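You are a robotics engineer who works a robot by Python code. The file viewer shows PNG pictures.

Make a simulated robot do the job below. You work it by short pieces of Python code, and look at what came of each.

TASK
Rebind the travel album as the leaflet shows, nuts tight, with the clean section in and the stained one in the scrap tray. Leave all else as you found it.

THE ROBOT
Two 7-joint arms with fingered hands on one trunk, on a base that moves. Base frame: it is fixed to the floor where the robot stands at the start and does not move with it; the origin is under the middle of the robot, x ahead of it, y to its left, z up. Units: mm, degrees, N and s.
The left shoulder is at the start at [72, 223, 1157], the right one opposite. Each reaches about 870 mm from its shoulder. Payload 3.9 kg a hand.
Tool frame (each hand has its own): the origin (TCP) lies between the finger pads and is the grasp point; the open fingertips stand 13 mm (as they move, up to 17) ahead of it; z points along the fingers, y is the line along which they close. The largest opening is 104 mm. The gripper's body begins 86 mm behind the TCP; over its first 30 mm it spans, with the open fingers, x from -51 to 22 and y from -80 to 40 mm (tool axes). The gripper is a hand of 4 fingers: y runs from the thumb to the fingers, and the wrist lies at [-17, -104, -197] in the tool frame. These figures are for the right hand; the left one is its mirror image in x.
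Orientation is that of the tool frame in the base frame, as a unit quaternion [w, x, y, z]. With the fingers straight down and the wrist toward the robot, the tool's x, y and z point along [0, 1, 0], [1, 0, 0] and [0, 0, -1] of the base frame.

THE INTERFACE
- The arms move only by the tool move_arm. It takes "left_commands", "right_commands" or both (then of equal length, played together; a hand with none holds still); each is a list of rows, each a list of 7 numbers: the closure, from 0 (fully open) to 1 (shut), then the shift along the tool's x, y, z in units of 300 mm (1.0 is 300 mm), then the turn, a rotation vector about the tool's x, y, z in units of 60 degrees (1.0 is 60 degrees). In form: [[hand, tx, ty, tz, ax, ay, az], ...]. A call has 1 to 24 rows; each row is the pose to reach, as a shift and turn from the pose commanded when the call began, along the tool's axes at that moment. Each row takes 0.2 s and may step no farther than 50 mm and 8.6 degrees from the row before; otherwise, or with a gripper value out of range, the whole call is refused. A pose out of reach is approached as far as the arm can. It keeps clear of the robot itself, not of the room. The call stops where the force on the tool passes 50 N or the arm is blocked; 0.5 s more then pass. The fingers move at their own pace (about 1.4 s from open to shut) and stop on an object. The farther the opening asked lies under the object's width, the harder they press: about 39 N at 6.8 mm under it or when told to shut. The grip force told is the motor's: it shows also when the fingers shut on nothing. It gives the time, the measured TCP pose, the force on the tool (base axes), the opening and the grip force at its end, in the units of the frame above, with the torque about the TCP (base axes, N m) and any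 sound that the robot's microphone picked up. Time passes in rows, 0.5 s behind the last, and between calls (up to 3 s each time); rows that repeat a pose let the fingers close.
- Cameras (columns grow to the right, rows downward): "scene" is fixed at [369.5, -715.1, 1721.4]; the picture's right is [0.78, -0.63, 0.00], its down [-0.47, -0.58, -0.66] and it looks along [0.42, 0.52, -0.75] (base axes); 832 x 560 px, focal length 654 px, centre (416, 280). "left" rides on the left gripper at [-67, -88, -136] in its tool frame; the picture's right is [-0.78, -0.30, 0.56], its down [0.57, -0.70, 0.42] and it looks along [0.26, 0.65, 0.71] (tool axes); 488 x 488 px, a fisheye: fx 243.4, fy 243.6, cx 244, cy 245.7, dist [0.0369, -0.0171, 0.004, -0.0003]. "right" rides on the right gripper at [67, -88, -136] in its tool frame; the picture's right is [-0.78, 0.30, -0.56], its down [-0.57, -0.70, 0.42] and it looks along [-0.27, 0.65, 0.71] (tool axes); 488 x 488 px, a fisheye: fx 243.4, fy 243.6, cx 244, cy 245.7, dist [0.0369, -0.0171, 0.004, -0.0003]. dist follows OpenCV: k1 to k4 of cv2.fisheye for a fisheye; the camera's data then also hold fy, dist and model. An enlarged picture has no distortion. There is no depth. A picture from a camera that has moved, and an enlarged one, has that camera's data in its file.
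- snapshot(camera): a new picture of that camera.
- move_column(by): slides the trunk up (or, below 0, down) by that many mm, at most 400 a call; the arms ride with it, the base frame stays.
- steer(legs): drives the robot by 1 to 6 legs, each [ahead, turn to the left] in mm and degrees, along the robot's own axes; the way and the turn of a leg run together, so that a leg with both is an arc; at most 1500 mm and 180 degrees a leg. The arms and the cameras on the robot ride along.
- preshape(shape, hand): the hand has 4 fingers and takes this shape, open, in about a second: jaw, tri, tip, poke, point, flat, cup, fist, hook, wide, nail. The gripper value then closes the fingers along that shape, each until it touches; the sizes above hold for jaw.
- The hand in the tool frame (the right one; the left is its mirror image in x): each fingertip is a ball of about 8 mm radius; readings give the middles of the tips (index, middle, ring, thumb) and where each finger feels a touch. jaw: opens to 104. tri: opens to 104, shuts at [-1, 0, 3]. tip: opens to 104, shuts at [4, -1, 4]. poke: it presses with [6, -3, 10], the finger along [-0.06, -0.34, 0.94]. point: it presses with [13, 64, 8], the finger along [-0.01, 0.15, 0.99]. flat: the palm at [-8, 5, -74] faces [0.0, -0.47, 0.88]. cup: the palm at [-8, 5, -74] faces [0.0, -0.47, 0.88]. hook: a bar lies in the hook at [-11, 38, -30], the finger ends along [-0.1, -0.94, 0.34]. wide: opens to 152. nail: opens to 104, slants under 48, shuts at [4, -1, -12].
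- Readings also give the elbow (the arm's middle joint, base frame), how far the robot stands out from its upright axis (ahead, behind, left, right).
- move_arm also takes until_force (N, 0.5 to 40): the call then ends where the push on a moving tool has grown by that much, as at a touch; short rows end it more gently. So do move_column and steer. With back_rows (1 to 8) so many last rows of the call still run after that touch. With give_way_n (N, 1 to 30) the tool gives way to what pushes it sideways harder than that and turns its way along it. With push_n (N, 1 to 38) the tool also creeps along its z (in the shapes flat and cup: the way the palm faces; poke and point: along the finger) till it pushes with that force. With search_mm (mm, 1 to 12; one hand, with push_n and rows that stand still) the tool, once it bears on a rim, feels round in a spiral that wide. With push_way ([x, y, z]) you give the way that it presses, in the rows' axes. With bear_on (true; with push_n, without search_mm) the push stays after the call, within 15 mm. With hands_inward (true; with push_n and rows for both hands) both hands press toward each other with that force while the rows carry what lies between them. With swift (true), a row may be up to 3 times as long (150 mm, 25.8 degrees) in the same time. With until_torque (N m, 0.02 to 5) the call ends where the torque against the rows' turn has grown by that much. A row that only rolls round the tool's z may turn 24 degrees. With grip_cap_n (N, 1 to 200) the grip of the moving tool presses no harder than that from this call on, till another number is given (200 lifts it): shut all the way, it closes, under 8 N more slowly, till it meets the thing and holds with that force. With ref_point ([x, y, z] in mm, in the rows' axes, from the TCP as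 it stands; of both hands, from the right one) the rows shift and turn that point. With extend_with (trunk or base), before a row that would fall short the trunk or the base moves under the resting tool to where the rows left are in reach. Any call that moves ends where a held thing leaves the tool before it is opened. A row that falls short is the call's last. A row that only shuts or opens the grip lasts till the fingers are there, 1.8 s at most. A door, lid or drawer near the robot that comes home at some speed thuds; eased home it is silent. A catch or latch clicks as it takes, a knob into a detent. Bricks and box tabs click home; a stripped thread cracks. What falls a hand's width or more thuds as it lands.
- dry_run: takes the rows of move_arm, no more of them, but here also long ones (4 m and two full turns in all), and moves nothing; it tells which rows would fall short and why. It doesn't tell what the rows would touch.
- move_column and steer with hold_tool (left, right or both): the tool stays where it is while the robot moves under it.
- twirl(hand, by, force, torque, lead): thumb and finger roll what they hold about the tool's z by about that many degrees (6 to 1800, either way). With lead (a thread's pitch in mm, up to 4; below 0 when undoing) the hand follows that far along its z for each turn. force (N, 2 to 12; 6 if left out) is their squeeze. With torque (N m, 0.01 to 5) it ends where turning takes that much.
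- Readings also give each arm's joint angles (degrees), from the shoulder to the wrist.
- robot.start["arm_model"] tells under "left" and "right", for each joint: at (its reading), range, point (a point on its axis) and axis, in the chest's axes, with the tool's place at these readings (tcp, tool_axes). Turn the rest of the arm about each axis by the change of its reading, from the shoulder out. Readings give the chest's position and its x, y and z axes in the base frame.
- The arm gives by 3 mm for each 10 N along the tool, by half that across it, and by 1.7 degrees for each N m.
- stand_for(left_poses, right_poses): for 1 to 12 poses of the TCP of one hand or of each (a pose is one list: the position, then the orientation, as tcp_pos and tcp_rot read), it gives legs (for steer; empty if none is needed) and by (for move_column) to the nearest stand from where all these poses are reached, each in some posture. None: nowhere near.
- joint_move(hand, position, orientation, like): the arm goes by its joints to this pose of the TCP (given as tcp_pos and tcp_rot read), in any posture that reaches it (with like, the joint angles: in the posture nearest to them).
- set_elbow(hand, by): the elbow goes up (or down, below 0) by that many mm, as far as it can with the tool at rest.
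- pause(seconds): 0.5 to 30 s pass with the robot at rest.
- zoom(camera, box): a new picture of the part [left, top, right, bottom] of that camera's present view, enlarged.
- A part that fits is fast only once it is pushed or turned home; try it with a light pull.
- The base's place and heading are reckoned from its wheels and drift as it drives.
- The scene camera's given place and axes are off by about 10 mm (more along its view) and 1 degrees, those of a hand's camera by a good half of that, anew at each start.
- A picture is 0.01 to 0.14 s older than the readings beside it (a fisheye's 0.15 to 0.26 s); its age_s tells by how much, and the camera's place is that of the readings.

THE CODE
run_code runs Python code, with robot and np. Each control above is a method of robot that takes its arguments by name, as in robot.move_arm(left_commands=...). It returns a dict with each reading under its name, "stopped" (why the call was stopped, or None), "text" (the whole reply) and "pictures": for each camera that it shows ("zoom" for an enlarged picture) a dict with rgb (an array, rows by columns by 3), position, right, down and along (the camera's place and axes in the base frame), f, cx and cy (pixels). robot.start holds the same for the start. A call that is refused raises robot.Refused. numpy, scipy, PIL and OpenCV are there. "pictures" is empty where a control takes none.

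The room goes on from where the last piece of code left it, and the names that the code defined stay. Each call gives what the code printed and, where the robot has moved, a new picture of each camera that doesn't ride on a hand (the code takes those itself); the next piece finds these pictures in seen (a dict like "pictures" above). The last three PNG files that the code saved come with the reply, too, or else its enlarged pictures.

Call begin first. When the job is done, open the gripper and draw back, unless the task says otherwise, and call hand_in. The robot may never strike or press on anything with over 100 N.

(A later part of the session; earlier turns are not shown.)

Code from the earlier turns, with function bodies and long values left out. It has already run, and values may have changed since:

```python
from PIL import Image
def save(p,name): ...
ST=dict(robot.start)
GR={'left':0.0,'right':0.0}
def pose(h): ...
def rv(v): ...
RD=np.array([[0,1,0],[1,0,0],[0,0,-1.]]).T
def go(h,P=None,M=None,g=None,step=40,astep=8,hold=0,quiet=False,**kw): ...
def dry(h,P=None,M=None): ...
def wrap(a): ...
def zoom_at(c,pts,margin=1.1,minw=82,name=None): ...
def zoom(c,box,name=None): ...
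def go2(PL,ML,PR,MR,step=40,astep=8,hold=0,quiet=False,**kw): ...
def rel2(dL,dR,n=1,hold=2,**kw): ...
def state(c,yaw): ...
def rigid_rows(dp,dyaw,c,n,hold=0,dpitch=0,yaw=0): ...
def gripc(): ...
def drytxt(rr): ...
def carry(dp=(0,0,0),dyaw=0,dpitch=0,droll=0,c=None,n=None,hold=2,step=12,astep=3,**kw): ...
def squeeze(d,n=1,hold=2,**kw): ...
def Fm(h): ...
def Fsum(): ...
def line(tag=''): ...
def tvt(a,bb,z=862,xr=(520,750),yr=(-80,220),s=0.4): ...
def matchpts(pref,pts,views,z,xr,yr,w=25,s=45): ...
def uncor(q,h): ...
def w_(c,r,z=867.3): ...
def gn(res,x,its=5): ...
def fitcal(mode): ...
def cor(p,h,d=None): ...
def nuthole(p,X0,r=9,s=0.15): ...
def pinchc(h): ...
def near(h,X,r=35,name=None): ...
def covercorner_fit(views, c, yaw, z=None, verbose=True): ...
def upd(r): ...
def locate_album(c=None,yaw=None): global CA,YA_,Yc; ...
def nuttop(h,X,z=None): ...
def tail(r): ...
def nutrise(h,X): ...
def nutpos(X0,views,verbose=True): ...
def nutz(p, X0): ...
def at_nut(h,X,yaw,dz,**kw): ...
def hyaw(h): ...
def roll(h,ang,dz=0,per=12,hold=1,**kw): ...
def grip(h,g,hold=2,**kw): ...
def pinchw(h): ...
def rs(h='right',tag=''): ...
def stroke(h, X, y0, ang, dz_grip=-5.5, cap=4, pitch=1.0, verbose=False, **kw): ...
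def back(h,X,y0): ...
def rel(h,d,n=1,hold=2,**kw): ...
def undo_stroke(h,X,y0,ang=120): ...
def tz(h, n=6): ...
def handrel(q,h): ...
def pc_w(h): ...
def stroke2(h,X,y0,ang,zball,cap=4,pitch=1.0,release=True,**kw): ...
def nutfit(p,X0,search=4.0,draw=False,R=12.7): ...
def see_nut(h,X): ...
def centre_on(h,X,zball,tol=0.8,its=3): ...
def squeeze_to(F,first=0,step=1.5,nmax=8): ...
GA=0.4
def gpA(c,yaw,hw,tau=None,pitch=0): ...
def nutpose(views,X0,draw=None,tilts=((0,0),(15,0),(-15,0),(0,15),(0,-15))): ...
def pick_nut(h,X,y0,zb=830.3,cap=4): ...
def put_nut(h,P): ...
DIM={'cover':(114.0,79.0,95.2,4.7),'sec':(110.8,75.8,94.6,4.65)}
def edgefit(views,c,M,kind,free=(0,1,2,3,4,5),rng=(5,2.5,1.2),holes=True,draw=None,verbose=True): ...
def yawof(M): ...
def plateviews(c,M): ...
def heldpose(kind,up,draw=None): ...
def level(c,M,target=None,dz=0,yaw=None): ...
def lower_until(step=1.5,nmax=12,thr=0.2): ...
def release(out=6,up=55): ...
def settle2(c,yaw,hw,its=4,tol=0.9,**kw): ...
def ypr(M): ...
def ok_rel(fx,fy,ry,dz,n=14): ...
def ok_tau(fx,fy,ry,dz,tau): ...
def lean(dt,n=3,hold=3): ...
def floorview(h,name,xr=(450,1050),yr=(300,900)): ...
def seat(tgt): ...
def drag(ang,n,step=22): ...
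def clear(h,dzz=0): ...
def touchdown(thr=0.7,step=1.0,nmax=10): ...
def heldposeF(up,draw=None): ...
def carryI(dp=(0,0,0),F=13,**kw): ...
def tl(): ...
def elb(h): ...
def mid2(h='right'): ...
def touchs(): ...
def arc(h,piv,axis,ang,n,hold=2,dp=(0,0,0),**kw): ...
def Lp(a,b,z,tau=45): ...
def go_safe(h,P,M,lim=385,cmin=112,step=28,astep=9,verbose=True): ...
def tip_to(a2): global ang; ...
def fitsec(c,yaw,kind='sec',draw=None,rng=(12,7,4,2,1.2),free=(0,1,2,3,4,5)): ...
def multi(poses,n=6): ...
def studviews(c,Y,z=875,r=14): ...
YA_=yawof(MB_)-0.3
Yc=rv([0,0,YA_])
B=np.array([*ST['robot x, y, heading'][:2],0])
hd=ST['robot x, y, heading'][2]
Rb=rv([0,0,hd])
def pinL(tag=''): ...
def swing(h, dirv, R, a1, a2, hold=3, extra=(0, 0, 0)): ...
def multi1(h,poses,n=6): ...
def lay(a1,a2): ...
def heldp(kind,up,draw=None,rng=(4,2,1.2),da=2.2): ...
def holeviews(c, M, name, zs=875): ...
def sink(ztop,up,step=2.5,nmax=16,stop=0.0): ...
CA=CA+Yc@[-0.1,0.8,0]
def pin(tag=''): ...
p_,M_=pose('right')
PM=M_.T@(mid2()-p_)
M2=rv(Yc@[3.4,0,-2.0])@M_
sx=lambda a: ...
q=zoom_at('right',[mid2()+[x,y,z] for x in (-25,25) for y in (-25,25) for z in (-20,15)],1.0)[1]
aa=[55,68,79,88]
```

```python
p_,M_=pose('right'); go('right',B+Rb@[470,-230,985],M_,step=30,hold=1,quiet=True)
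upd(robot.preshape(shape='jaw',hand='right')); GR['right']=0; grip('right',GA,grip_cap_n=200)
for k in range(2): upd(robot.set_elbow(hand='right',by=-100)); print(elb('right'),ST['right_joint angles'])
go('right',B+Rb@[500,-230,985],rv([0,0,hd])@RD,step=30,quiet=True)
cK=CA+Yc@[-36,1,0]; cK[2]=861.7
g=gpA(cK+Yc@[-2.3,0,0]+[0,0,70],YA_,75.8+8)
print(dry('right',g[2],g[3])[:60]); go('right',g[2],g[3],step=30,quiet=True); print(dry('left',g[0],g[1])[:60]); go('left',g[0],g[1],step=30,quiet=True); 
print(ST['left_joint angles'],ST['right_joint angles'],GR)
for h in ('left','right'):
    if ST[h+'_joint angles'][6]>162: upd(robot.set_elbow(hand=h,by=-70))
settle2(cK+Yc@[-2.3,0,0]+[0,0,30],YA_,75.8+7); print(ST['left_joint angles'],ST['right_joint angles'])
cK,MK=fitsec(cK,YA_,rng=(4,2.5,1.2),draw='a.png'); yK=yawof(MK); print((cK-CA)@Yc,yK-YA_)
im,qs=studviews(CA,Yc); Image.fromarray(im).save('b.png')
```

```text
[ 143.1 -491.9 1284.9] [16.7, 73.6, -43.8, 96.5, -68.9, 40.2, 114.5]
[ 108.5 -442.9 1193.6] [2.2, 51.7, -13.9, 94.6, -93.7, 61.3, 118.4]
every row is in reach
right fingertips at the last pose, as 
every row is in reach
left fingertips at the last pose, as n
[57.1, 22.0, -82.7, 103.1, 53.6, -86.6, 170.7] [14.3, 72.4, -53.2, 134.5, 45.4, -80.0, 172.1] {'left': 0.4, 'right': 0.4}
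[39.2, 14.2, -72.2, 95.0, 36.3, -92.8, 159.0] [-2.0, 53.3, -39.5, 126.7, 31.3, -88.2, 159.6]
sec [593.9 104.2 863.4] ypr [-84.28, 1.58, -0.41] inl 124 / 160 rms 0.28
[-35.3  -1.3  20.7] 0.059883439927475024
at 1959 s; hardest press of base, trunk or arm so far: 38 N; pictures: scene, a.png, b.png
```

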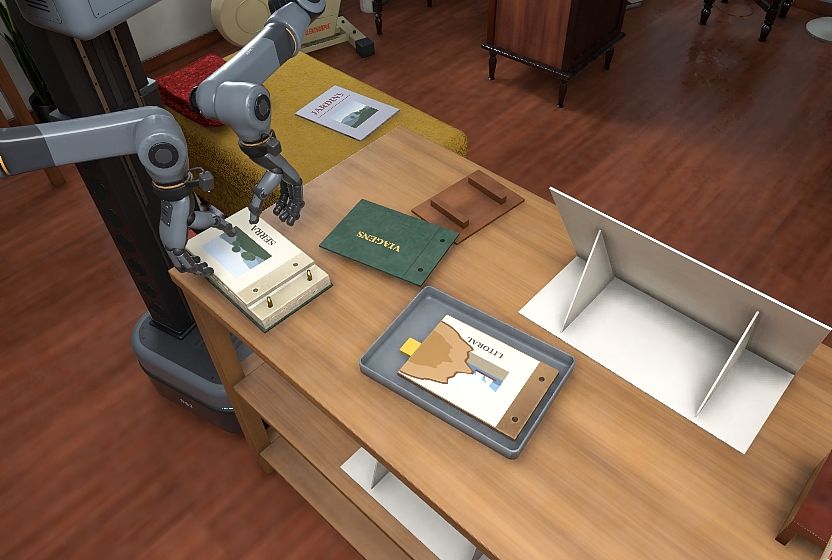

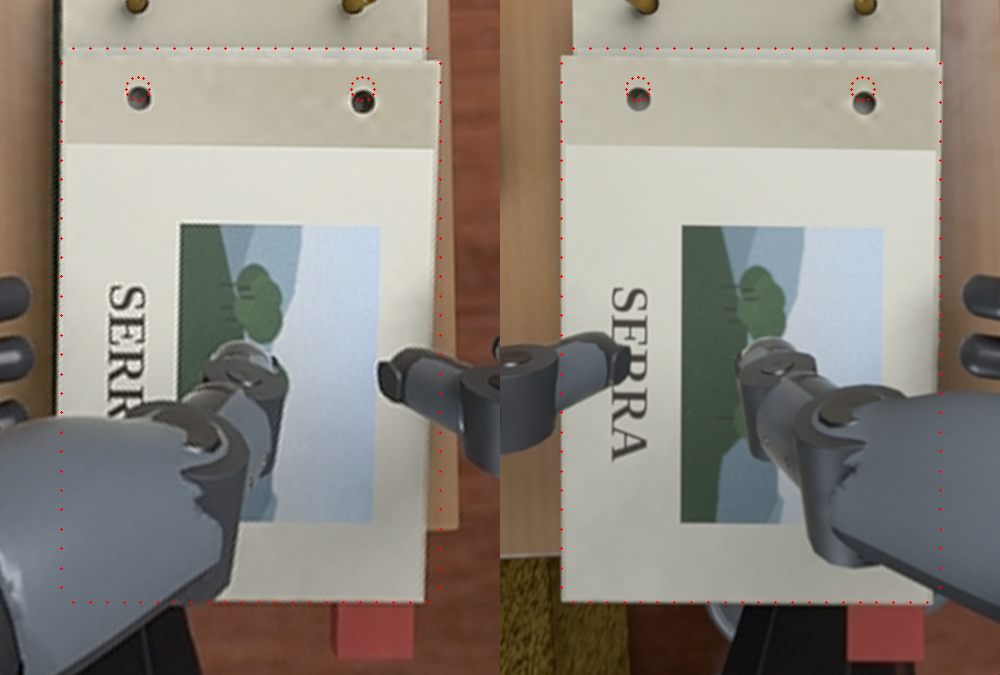

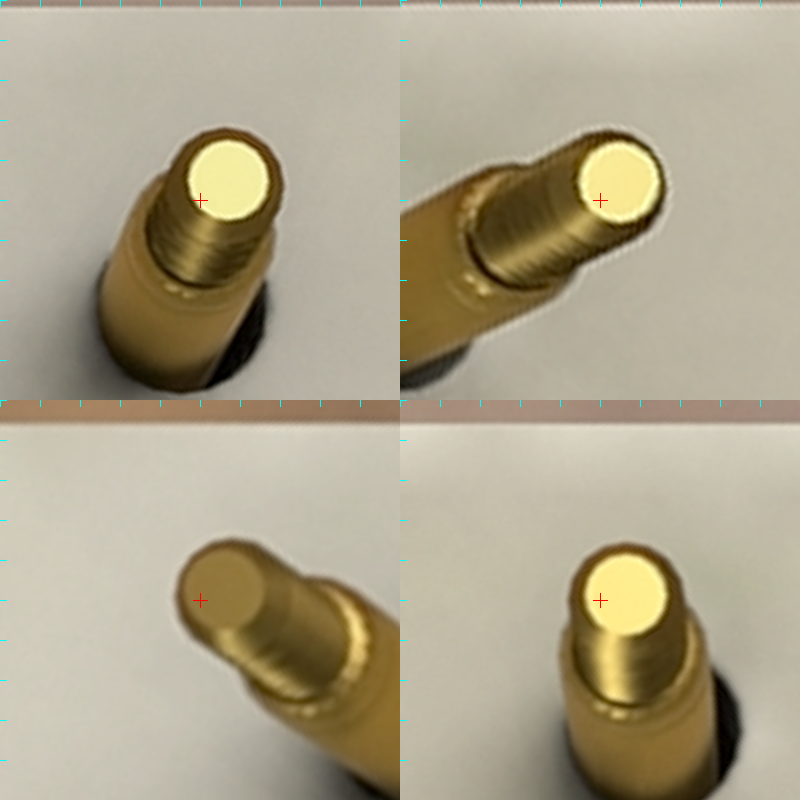

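```python
CA=CA+Yc@[0.5,-1.0,0]
c_=CA+Yc@[-40,0.5,0]; c_[2]=861.7
cK,MK=fitsec(c_,YA_-1,rng=(2.5,2,1.2)); yK=yawof(MK); d=(cK-CA)@Yc; print(d,yK-YA_)
cg=CA*[1,1,0]+Yc@[d[0]-2.2,0,858.7]
go2(*gpA(cg+[0,0,12],YA_,75.8+7),step=12,hold=2,quiet=True)
settle2(cg,YA_,75.8+5); state(cg,YA_)
squeeze_to(10,first=5); state(cg,YA_)
for i in range(3):
    carry(dp=[0,0,2.5],hold=4); line(i)
state(cg,YA_)
c,M=heldp('sec',2.5,'a.png',rng=(3,2,1.2))
```

```text
sec [594.4 108.9 860.9] ypr [-85.06, 0.06, 0.13] inl 159 / 178 rms 0.29
[-40.4   0.7  18.2] -0.7242059060236841
  left [21.7 88.5 -0.2] [ 0.1 87.4 -1.1] [-22.3  87.4   0.3] F [ 0.   0.4 -0.2] T [-0.01, -0.05, 0.02] y [39.2, 39.0, 38.5, -40.5] gf 0.1
  right [ 21.2 -87.9   1.3] [ -0.1 -86.5   0.2] [-21.8 -88.4   1.4] F [ 0.   0.1 -0.1] T [-0.02, -0.04, -0.02] y [38.6, 37.9, 38.6, -39.1] gf 0.2
   ['stops so far: 1']
squeezed grip [593.  111.3 859.3] Fsum [-0.5 -0.8  0. ] sq 9.6 fz -0.4 0.4  
  left [20.3 82.5 -0. ] [-0.9 82.1 -0.9] [-22.7  82.3   1. ] F [-0.8  9.2 -0.4] T [0.23, 0.03, -0.09] y [39.5, 39.8, 39.0, -40.5] gf 0.1
  right [ 22.  -83.2   0.1] [  1.2 -83.2  -1.5] [-21.2 -83.5   1.2] F [  0.3 -10.1   0.4] T [-0.34, -0.01, 0.05] y [39.2, 40.0, 38.6, -40.3] gf 0.1
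   ['left_touch: [[-10.3, 34.2, 7.3], [10.3, 35.3, 6.6], [32.6, 33.8, 3.5], -]', 'right_touch: [[10.2, 34.2, 7.7], [-11.6, 36.2, 8.1], [-33.0, 33.8, 3.4], -]', 'stops so far: 1']
0 grip [593.5 111.  861.4] Fsum [ 0.1  0.3 -1.9] sq 10.8 fz -0.8 -1.1  
1 grip [593.3 110.9 862.8] Fsum [-0.2 -0.3 -1.9] sq 10.6 fz -1.0 -0.9  
2 grip [592.9 111.  865. ] Fsum [ 0.1  0.1 -2. ] sq 10.4 fz -1.0 -1.0  
  left [20.9 81.4  4. ] [-0.3 81.4  4.2] [-23.   82.3   7. ] F [-0.5 10.5 -1. ] T [0.21, -0.03, -0.08] y [39.1, 39.2, 38.6, -40.5] gf 0.0
  right [ 22.9 -82.8   6.6] [  1.  -82.6   5.5] [-21.  -83.4   7.7] F [  0.6 -10.4  -1. ] T [-0.19, 0.01, 0.06] y [39.0, 39.3, 38.6, -40.3] gf 0.0
   ['left_touch: [[-9.9, 34.4, 8.4], [11.7, 34.3, 7.9], [33.1, 33.5, 3.0], -]', 'right_touch: [[9.9, 34.3, 7.6], [-10.8, 35.5, 6.8], -, -]', 'stops so far: 1']
sec [593.7 108.8 867. ] ypr [-85.05, 1.06, -0.16] inl 153 / 180 rms 0.3
   rel grip [2.3 0.5 2. ] rel album [-40.4  -0.1  24.3] -0.72
at 1972 s; hardest press of base, trunk or arm so far: 38 N; pictures: scene, a.png
```

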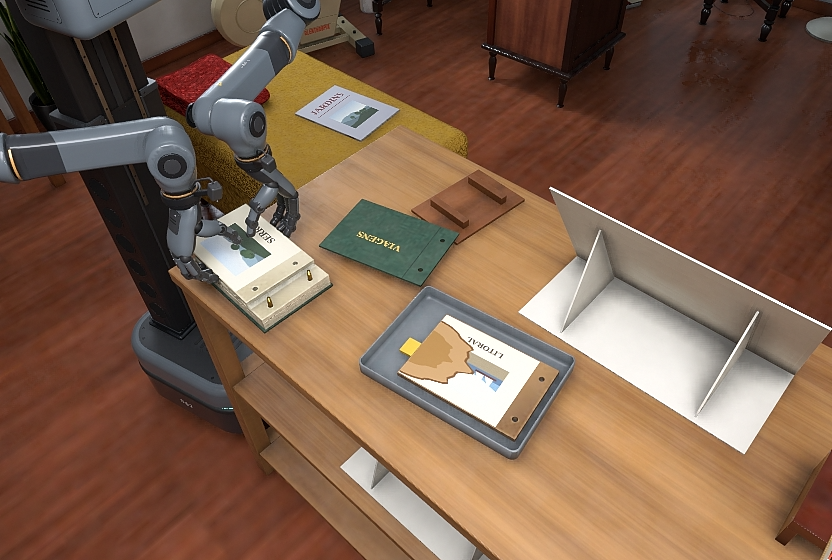

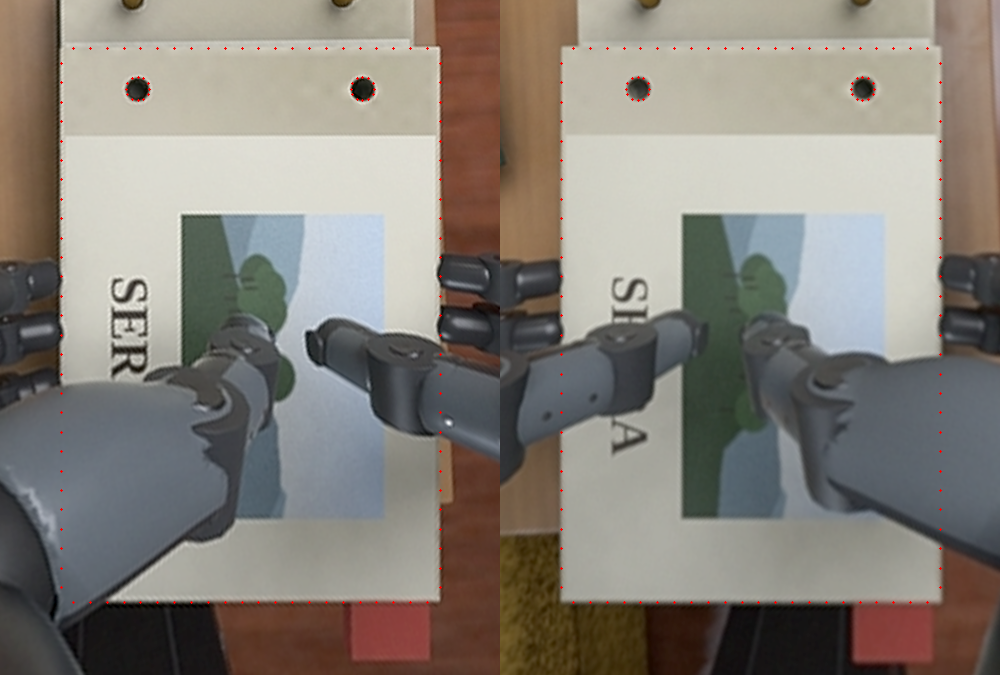

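```python
carry(dp=[0,0,27],step=7,hold=2); line('up')
carry(dp=Yc@[40.4,0.1,0],dyaw=0.7,step=7,hold=3); line('fwd')
c,M=heldp('sec',2.0)
level(c,M,target=CA,dz=889.5-c[2],yaw=YA_); line('level')
c,M=heldp('sec',2.0); holeviews(c,M,'a.png')
```

```text
up grip [594.  111.1 893.6] Fsum [ 0.  -0.1 -1.6] sq 10.4 fz -0.6 -1.0  
fwd grip [597.   70.1 893.1] Fsum [ 0.8 -0.1 -2. ] sq 10.3 fz -1.0 -0.9  
sec [597.5  67.5 894.3] ypr [-84.06, -0.79, -0.08] inl 160 / 214 rms 0.26
   rel grip [2.7 0.1 1.2] rel album [ 1.1 -0.4 51.6] 0.28
level grip [598.3  71.3 889. ] Fsum [-0.1 -0.2 -2.1] sq 10.4 fz -1.3 -0.9  
sec [598.5  68.9 890.7] ypr [-84.18, -0.32, -0.38] inl 188 / 213 rms 0.22
   rel grip [ 2.4 -0.   1.7] rel album [-0.2  0.8 48. ] 0.15
at 1977 s; hardest press of base, trunk or arm so far: 38 N; pictures: scene, a.png
```

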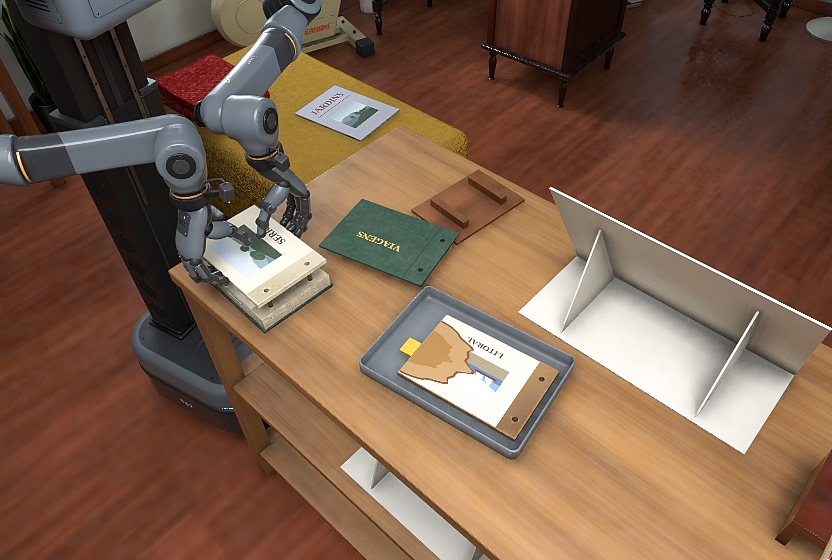

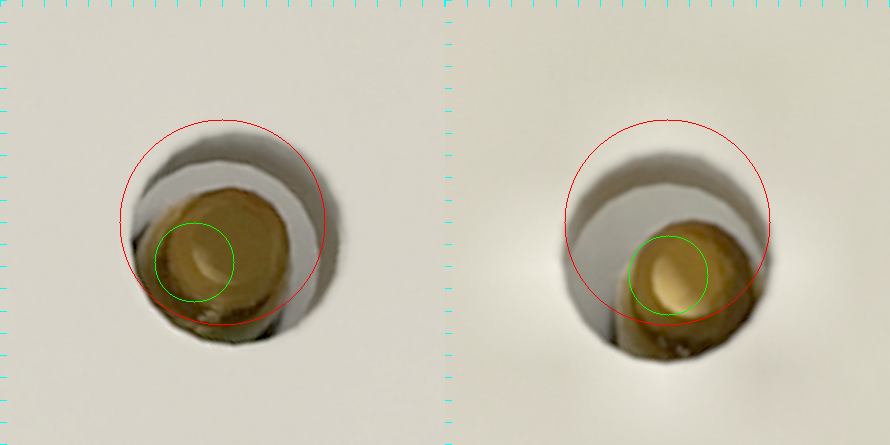

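```python
carry(dp=Yc@[1.3,-1.1,-4],dpitch=0.3,n=2,hold=3); line('corr')
c,M=heldp('sec',2.0); holeviews(c,M,'a.png')
```

```text
corr grip [596.7  69.9 883.8] Fsum [ 0.2 -0.1 -2.2] sq 10.7 fz -1.2 -1.0  
sec [597.3  67.8 886.3] ypr [-83.97, -0.48, 0.6] inl 153 / 195 rms 0.24
   rel grip [2.1 0.3 2.5] rel album [ 0.7 -0.5 43.6] 0.37
at 1979 s; hardest press of base, trunk or arm so far: 38 N; pictures: scene, a.png
```

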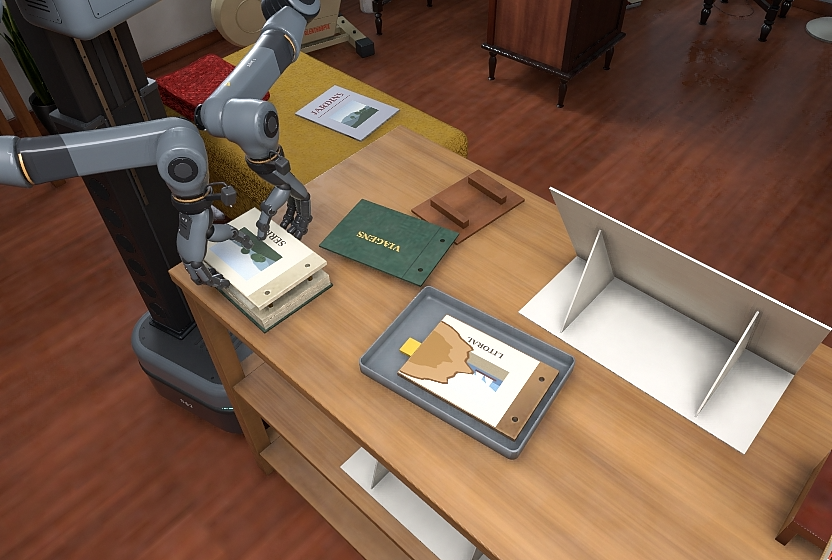

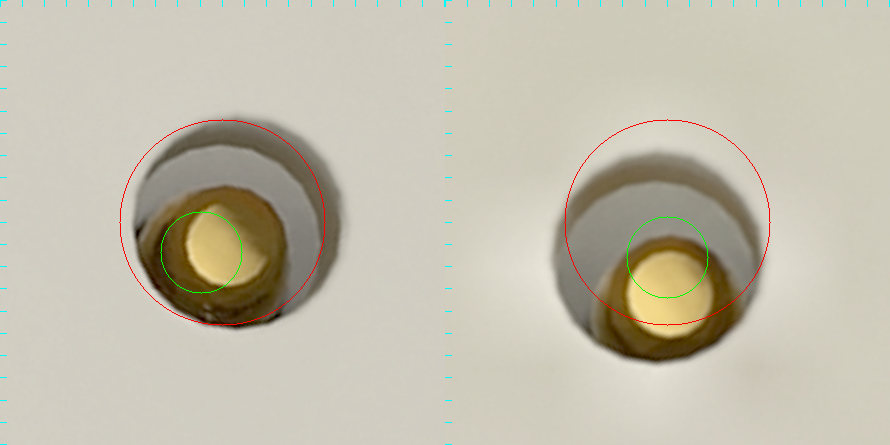

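```python
carry(dp=Yc@[0.05,-0.45,-3],n=2,hold=3); line('in')
r=sink(861.7,2.0,nmax=14); print(r,gripc())
if gripc()[2]<861.5:
    release(out=5,up=32)
    cK,MK=fitsec(CA*[1,1,0]+[0,0,861.7],YA_,rng=(3,2,1.2),draw='a.png'); print((cK-CA)@Yc)
    im,qs=studviews(CA,Yc); Image.fromarray(im).save('b.png')
z=zoom('scene',[180,210,350,340],'c.png')
```

```text
in grip [596.8  70.  882.1] Fsum [ 0.3  0.3 -1.9] sq 10.4 fz -1.2 -0.8  
0 grip [596.8  69.6 879.8] Fsum [-0.3  0.1 -2.2] sq 10.6 fz -0.9 -1.3  
1 grip [596.7  69.5 876.7] Fsum [-0.2 -0.1 -1.9] sq 10.3 fz -1.0 -0.9  
2 grip [597.7  71.2 874.6] Fsum [-0.   1.  -2.1] sq 10.5 fz -1.2 -0.9  
3 grip [597.   69.7 871.8] Fsum [ 0.   0.1 -1.7] sq 10.6 fz -0.7 -0.9  
4 grip [597.2  70.6 868.5] Fsum [ 0.2 -0.1 -2. ] sq 10.2 fz -1.0 -1.0  
5 grip [597.   70.2 866.8] Fsum [-0.4  0.1 -2.3] sq 10.5 fz -1.2 -1.1  
6 grip [596.   70.1 863.6] Fsum [-0.2 -0.2 -1.9] sq 10.6 fz -0.8 -1.1  
7 grip [596.6  70.  863.5] Fsum [ 0.1  0.1 -2. ] sq 9.9 fz -1.0 -1.0  
8 grip [595.6  70.1 862.3] Fsum [-0.3  0.1 -2.4] sq 11.0 fz -1.0 -1.3  
9 grip [597.9  69.8 861.5] Fsum [-0.   0.1 -1.3] sq 10.8 fz -1.0 -0.2  
10 grip [597.4  69.7 861.2] Fsum [-0.4 -0.2  0.3] sq 10.9 fz 0.9 -0.6  
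False [597.4  69.7 861.2]
loose grip [596.9  70.9 859.6] Fsum [ 0.1  0.  -1.8] sq 3.2 fz -0.6 -1.1  
up grip [596.1  71.2 891.8] Fsum [ 0.   0.5 -0.5] sq 0.1 fz -0.2 -0.3  
sec [597.2  68.7 861.9] ypr [-84.14, -0.25, 0.24] inl 176 / 202 rms 0.29
[-0.1 -0.5 19.2]
at 2001 s; hardest press of base, trunk or arm so far: 38 N; pictures: scene, a.png, b.png, c.png
```

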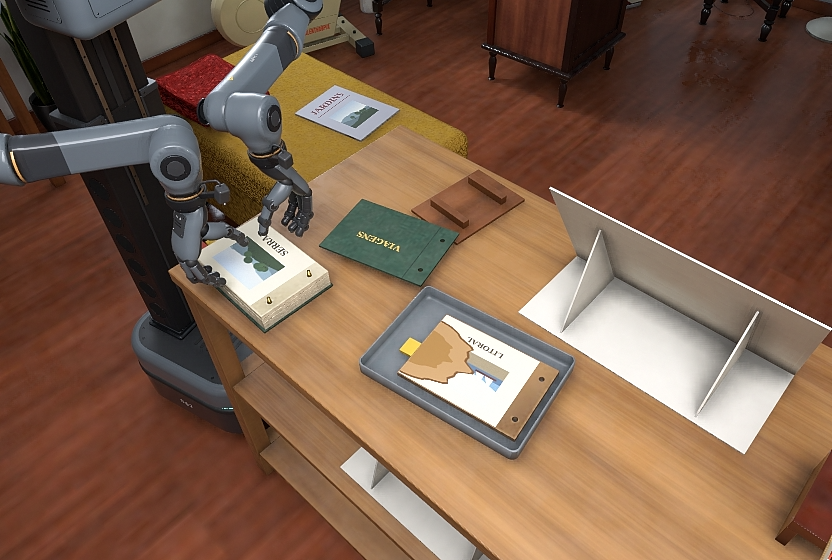

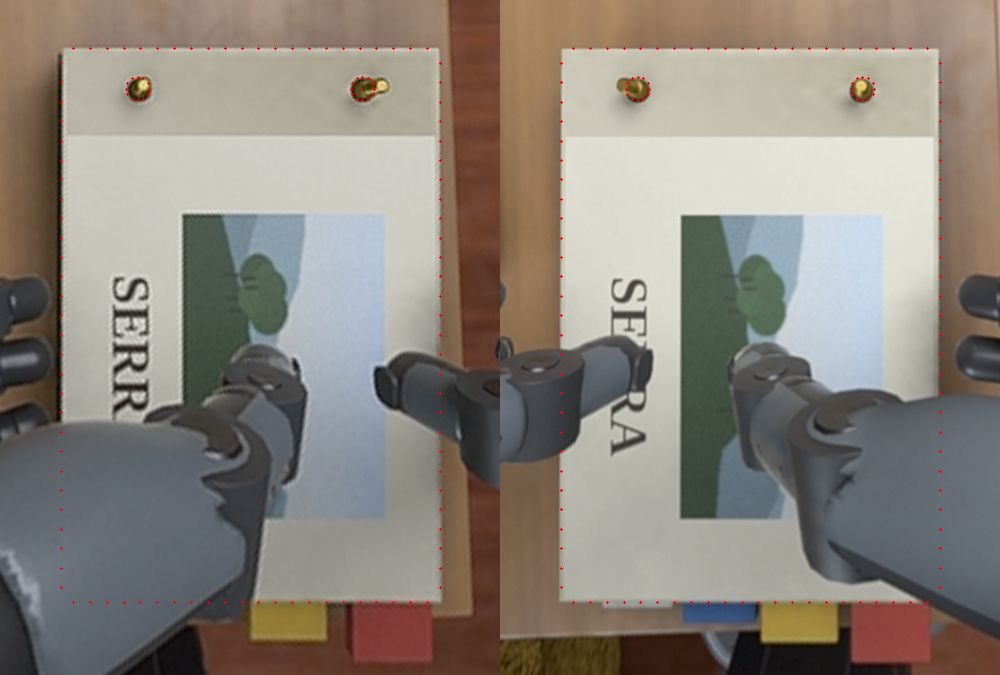

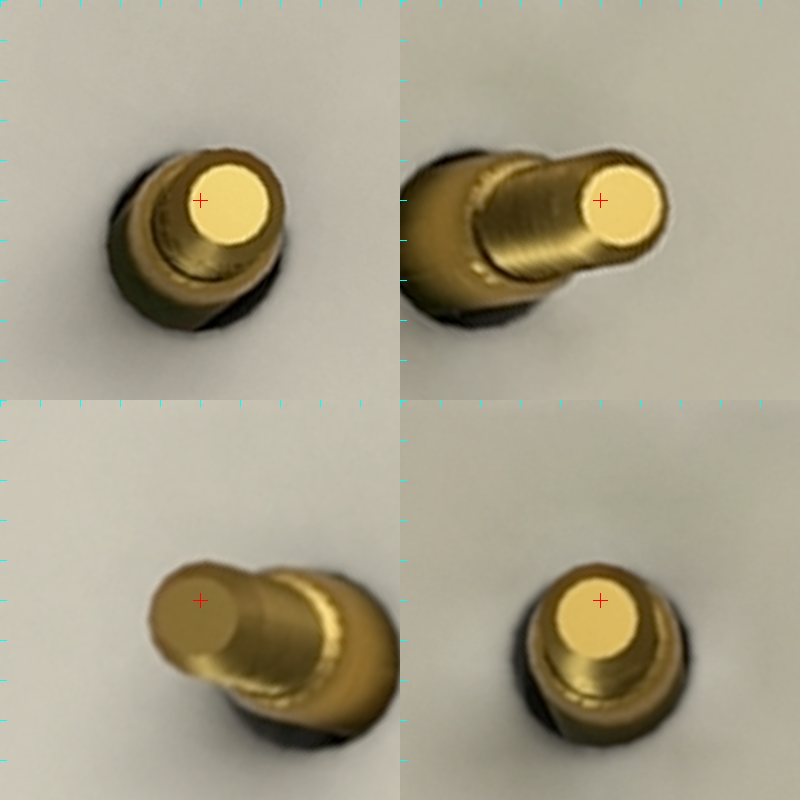

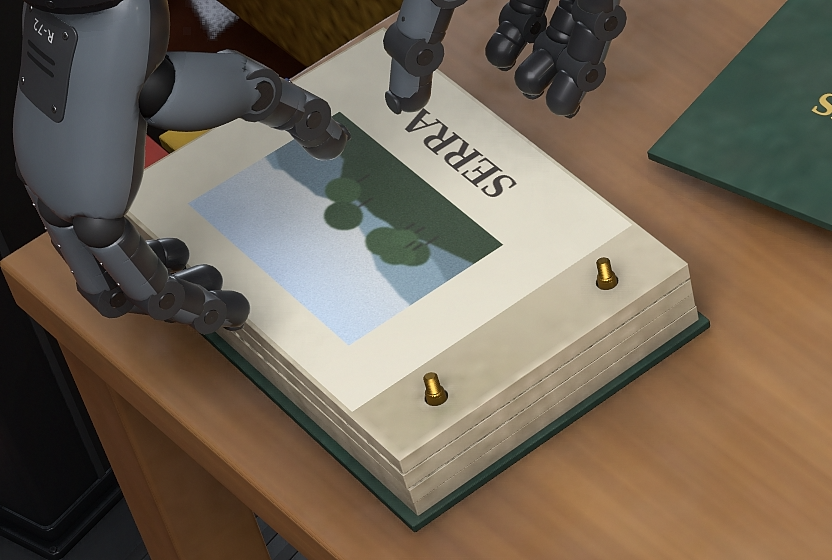

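```python
print(DIM)
CA=CA+Yc@[-0.3,-0.5,0]
rel2([0,0,22],[0,0,22],n=2,hold=0)
cV=np.array([834.5,-19.5,838.3]); yV=-66; YV=rv([0,0,yV])
go2(*gpA(cV*[1,1,0]+[0,0,910],yV,79+7),step=25,astep=4,quiet=True)
settle2(cV*[1,1,0]+[0,0,866],yV,79+7)
cV,MV=fitsec(cV,yV,'cover',rng=(6,3,1.2),draw='a.png'); yV=yawof(MV); YV=rv([0,0,yV])
print(ST['left_joint angles'],ST['right_joint angles'],ST['chest position'])
```

```text
{'cover': (114.0, 79.0, 95.2, 4.7), 'sec': (110.8, 75.8, 94.6, 4.65)}
cover [835.5 -21.3 840.4] ypr [-68.46, 0.04, -0.0] inl 128 / 176 rms 0.22
[43.5, 23.5, -57.6, 70.3, 44.8, -80.4, 144.7] [43.8, 16.3, -53.6, 64.1, 39.6, -81.0, 136.7] [602.3, 539.7, 1366.7]
at 2006 s; hardest press of base, trunk or arm so far: 38 N; pictures: scene, a.png
```

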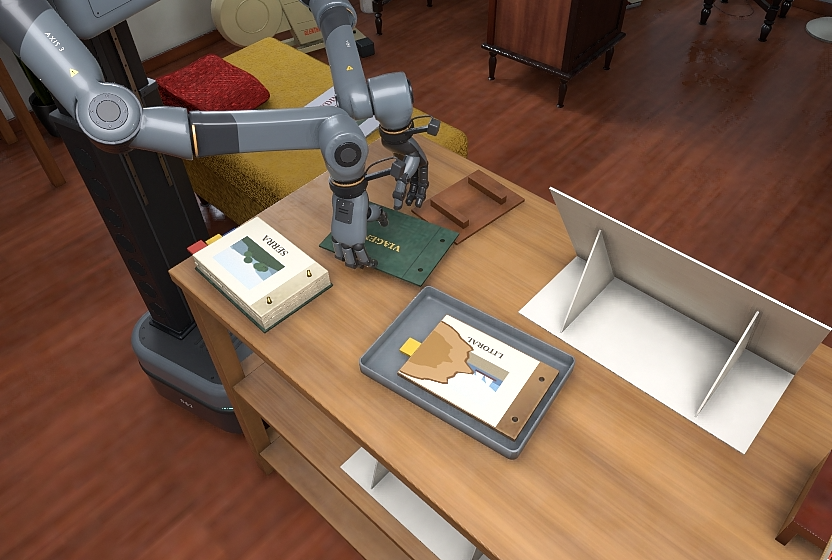

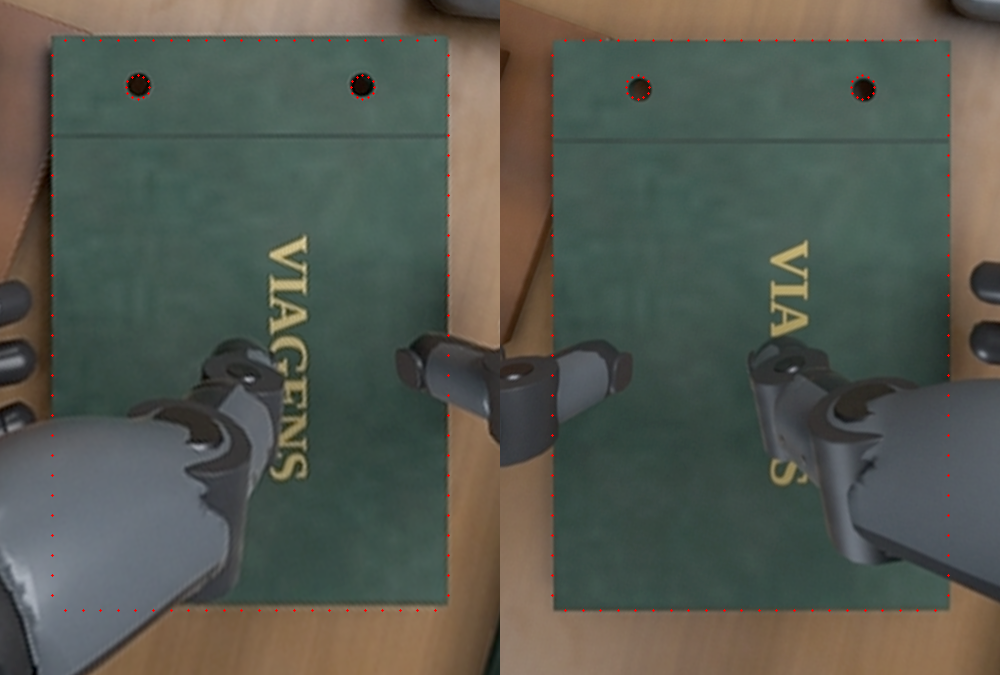

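```python
cg=cV*[1,1,0]+YV@[0.6,0,836.4]
go2(*gpA(cg+[0,0,12],yV,79+6),step=12,hold=2,quiet=True)
settle2(cg,yV,79+4,tol=0.6); state(cg,yV)
squeeze_to(9,first=4); state(cg,yV)
for i in range(3):
    carry(dp=[0,0,2.5],hold=4); line(i)
state(cg,yV)
c,M=heldp('cover',3.5,'a.png',da=0)
```

```text
left [22.5 90.7 -2. ] [ 1.5 90.4 -2. ] [-20.8  90.5  -1.6] F [-0.2 -0.   0.2] T [-0.03, -0.02, 0.01] y [39.0, 38.8, 38.8, -40.5] gf 0.1
  right [ 22.1 -90.2  -0. ] [  1.1 -89.1  -1. ] [-20.7 -89.4   0. ] F [ 0.  -0.4 -0.2] T [-0.02, -0.01, -0.02] y [39.1, 38.7, 38.4, -40.3] gf 0.1
   ['stops so far: 1']
squeezed grip [836.7 -21.6 836.8] Fsum [ 0.3 -0.3 -0.3] sq 9.0 fz -0.5 0.2  
  left [22.6 87.4 -0.3] [ 1.2 86.7 -1.9] [-21.1  88.3   0. ] F [ 0.   8.9 -0.5] T [0.24, -0.06, -0.1] y [39.1, 39.5, 40.0, -40.5] gf 0.1
  right [ 21.  -85.7   0.8] [  0.6 -84.2  -2.1] [-22.2 -86.2   1. ] F [ 0.3 -9.2  0.2] T [-0.24, -0.0, 0.08] y [38.6, 39.0, 39.0, -40.3] gf 0.1
   ['left_touch: [[-9.4, 34.0, 7.5], [11.3, 34.7, 6.9], [32.7, 34.5, 2.9], -]', 'right_touch: [[9.9, 33.7, 6.5], [-10.7, 34.7, 6.8], [-33.6, 34.6, 2.2], -]', 'stops so far: 1']
0 grip [836.  -22.7 839.5] Fsum [ 0.2 -0.3 -1.7] sq 9.8 fz -0.9 -0.8  
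1 grip [836.7 -22.3 841.6] Fsum [ 0.3  0.3 -1.5] sq 9.5 fz -0.9 -0.6  
2 grip [836.5 -22.  843.5] Fsum [-0.3  0.1 -1.4] sq 9.7 fz -0.8 -0.6  
  left [21.9 88.2  6.4] [ 0.4 86.9  4.3] [-21.2  87.8   5.9] F [-0.3  9.7 -0.8] T [0.25, 0.02, -0.09] y [39.1, 39.3, 39.4, -40.5] gf 0.1
  right [ 21.9 -86.7   8.2] [  1.8 -84.8   5.6] [-21.3 -86.4   8. ] F [ 0.  -9.6 -0.6] T [-0.24, -0.04, 0.05] y [39.2, 39.0, 39.1, -40.3] gf 0.0
   ['left_touch: [[-10.0, 33.0, 6.8], [10.9, 33.7, 7.3], [33.4, 33.9, 4.9], -]', 'right_touch: [[10.5, 33.7, 8.3], [-11.1, 35.3, 6.4], [-33.1, 34.6, 2.5], -]', 'stops so far: 1']
cover [836.6 -21.7 847. ] ypr [-68.32, -1.09, -0.09] inl 139 / 173 rms 0.22
   rel grip [-0.2  0.2  3.4] rel album [113.8 229.3   4.3] 16.02
at 2022 s; hardest press of base, trunk or arm so far: 38 N; pictures: scene, a.png
```

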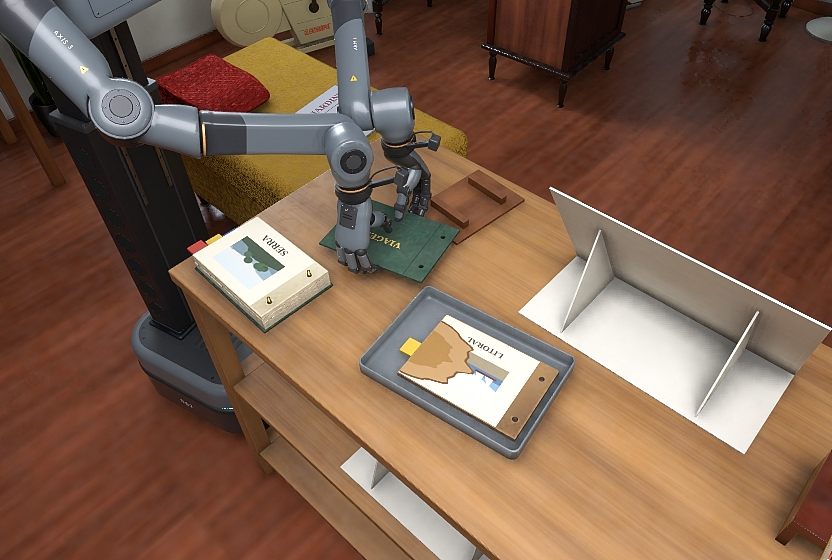

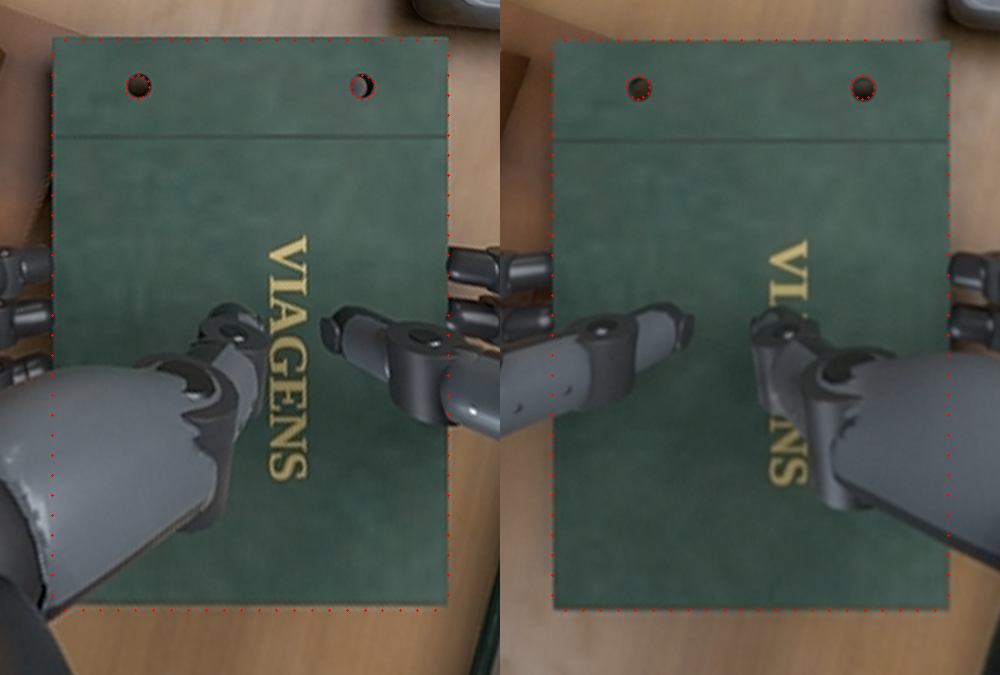

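```python
carry(dp=[0,0,56],step=7,hold=2); line('up')
c0_=gripc(); dp=CA*[1,1,0]+Yc@[-0.3,0,0]+[0,0,899]-c0_; dy=wrap(YA_-yV)
print(drytxt(rigid_rows(dp,dy,c0_,16)))
for i in range(4):
    carry(dp=dp/4,dyaw=dy/4,step=8,hold=3); line(i)
    s_=Fsum()[1]
    if ST['stopped'] or s_<5 or Fsum()[0][2]>-0.6: break
    if s_<7.8: squeeze(0.9,hold=2)
    if s_>12: squeeze(-1.0,hold=2)
c,M=heldp('cover',3.5,'a.png',da=0,rng=(6,3,1.2)); print(ST['left_joint angles'],ST['right_joint angles'],touchs())
```

```text
up grip [837.1 -22.5 899.9] Fsum [-0.1  0.3 -1.1] sq 8.8 fz -0.7 -0.4  
every row is in reach
0 grip [777.3   2.  899.4] Fsum [-0.1 -0.4 -1.5] sq 8.3 fz -0.6 -0.9  
1 grip [716.9  24.7 899.6] Fsum [ 0.1  0.1 -1.2] sq 8.6 fz -0.7 -0.6  
2 grip [657.8  47.4 899.2] Fsum [-0.2  0.3 -1.6] sq 8.3 fz -0.7 -0.9  
3 grip [597.1  70.3 899.3] Fsum [ 0.2  0.2 -1.6] sq 9.0 fz -0.7 -0.9  
cover [596.4  70.6 900.7] ypr [-84.21, -3.57, 0.94] inl 113 / 178 rms 0.25
   rel grip [-0.4 -0.6  1.4] rel album [-1.8 -0.6 58. ] 0.13
[65.1, 16.7, -90.3, 90.2, 60.1, -76.6, 169.6] [2.3, 49.8, -36.3, 121.3, 34.1, -90.7, 154.8] ['left_touch: [[-9.4, 33.3, 7.0], [10.7, 35.6, 7.5], [33.6, 34.0, 4.3], -]', 'right_touch: [[10.6, 34.3, 6.4], [-11.0, 34.0, 6.8], [-33.1, 33.7, 4.6], -]']
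at 2036 s; hardest press of base, trunk or arm so far: 38 N; pictures: scene, a.png
```

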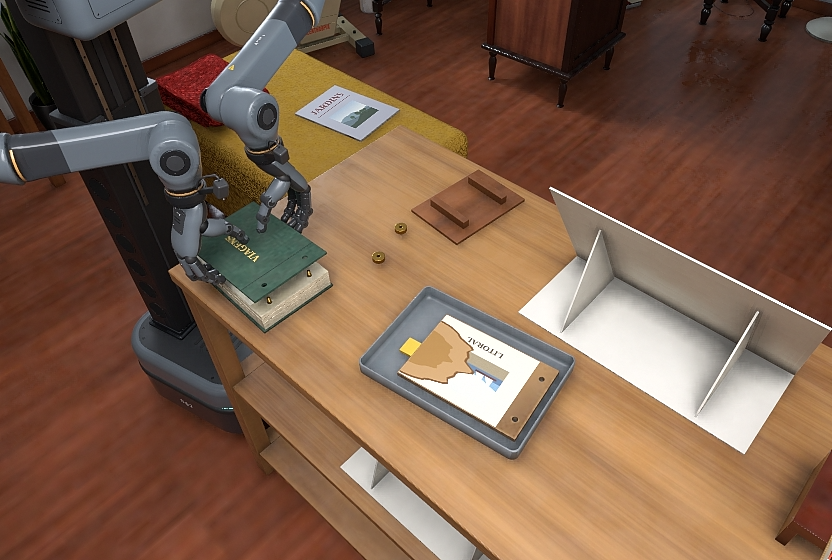

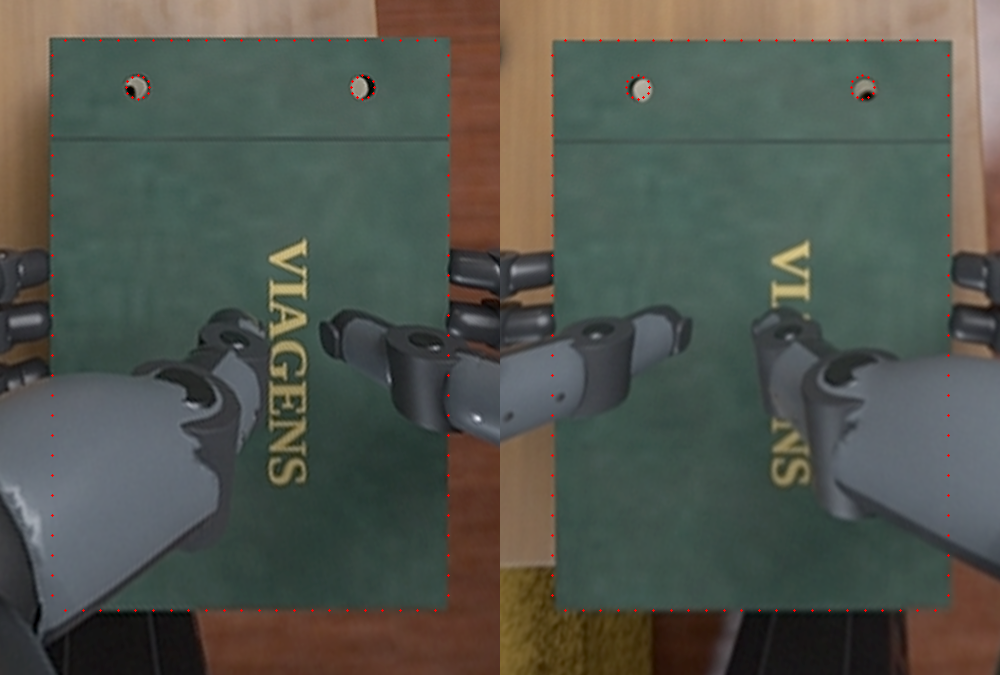

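```python
level(c,M,target=CA,dz=-8,yaw=YA_); line('level')
c,M=heldp('cover',3.5,da=0,rng=(4,2,1.2))
level(c,M,target=CA,dz=884.5-gripc()[2],yaw=YA_); line('level')
c,M=heldp('cover',3.5,da=0,rng=(4,2,1.2)); holeviews(np.array([c[0],c[1],gripc()[2]+2]),M,'a.png')
```

```text
level grip [598.2  68.2 891.8] Fsum [-0.2  0.4 -1.4] sq 8.9 fz -0.8 -0.5  
cover [597.5  68.7 893. ] ypr [-83.83, 0.01, 0.09] inl 122 / 168 rms 0.24
   rel grip [-0.6 -0.6  1.2] rel album [ 0.1  0.3 50.3] 0.5
level grip [596.9  69.5 883.7] Fsum [ 0.1  0.3 -1.7] sq 9.1 fz -0.9 -0.8  
cover [597.3  69.5 886.7] ypr [-84.5, -0.8, 0.57] inl 148 / 194 rms 0.25
   rel grip [-0.   0.4  3.1] rel album [-0.7  0.2 44. ] -0.16
at 2038 s; hardest press of base, trunk or arm so far: 38 N; pictures: scene, a.png
```

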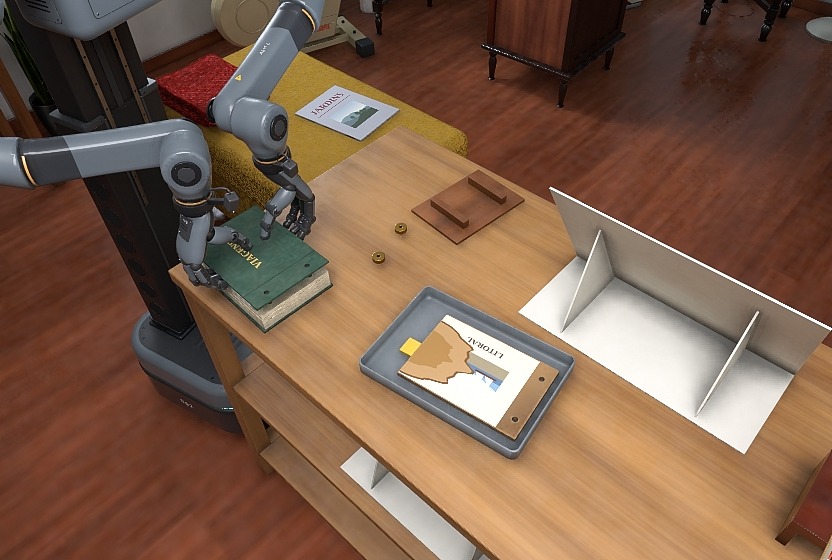

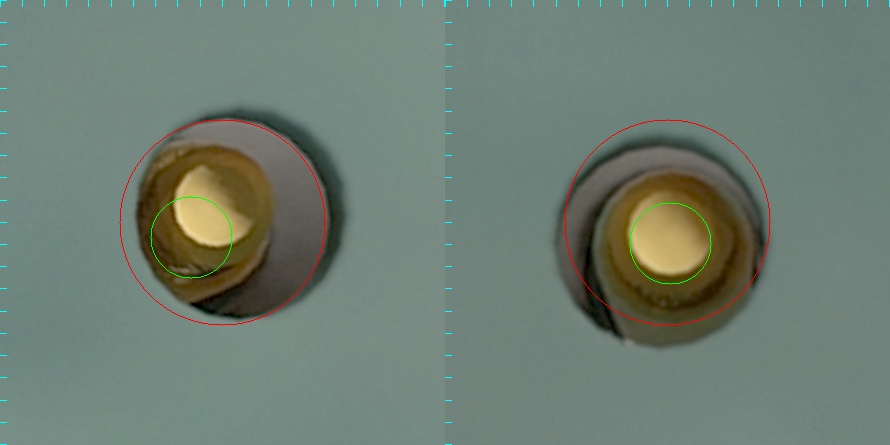

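```python
carry(dp=Yc@[1.1,-0.15,-3],dpitch=0.4,n=2,hold=3); line('in')
r=sink(865.9,2.0,nmax=14); print(r,gripc())
if gripc()[2]<865.8:
    release(out=5,up=32)
    cK,MK=fitsec(CA*[1,1,0]+[0,0,867],YA_,'cover',rng=(3,2,1.2),draw='a.png'); print((cK-CA)@Yc)
    im,qs=studviews(CA,Yc); Image.fromarray(im).save('b.png')
z=zoom('scene',[180,200,350,340],'c.png')
```

```text
in grip [596.9  67.8 881.4] Fsum [-0.1 -0.1 -1.7] sq 8.7 fz -0.9 -0.8  
0 grip [597.4  67.9 878.5] Fsum [ 0.4 -0.4 -1.4] sq 9.5 fz -0.8 -0.6  
1 grip [598.6  68.  875.8] Fsum [ 0.   0.1 -1.5] sq 9.9 fz -0.7 -0.8  
2 grip [597.2  67.  873.6] Fsum [-0.  -0.1 -1.3] sq 9.1 fz -0.6 -0.7  
3 grip [597.   67.4 871.3] Fsum [ 0.1  0.  -1. ] sq 8.7 fz -0.5 -0.6  
4 grip [597.9  67.3 868.5] Fsum [-0.1  0.2 -1.3] sq 8.4 fz -0.7 -0.6  
5 grip [596.7  68.3 865.9] Fsum [-0.2  0.  -1. ] sq 9.0 fz -0.5 -0.5  
6 grip [596.1  67.3 864.6] Fsum [ 0.2 -0.  -0.2] sq 8.3 fz -0.6 0.4  
7 grip [596.9  67.  864.4] Fsum [-0.   0.3  1.9] sq 9.0 fz 0.3 1.5  
False [596.9  67.  864.4]
loose grip [596.5  67.2 863.4] Fsum [ 0.2  0.6 -0.1] sq 2.0 fz -0.6 0.5  
up grip [595.6  67.5 895.9] Fsum [-0.6  0.3  0.3] sq 0.0 fz -0.1 0.4  
cover [596.4  67.3 868. ] ypr [-84.38, -0.38, 0.21] inl 148 / 196 rms 0.26
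[ 1.4 -0.9 25.3]
at 2055 s; hardest press of base, trunk or arm so far: 38 N; pictures: scene, a.png, b.png, c.png
```

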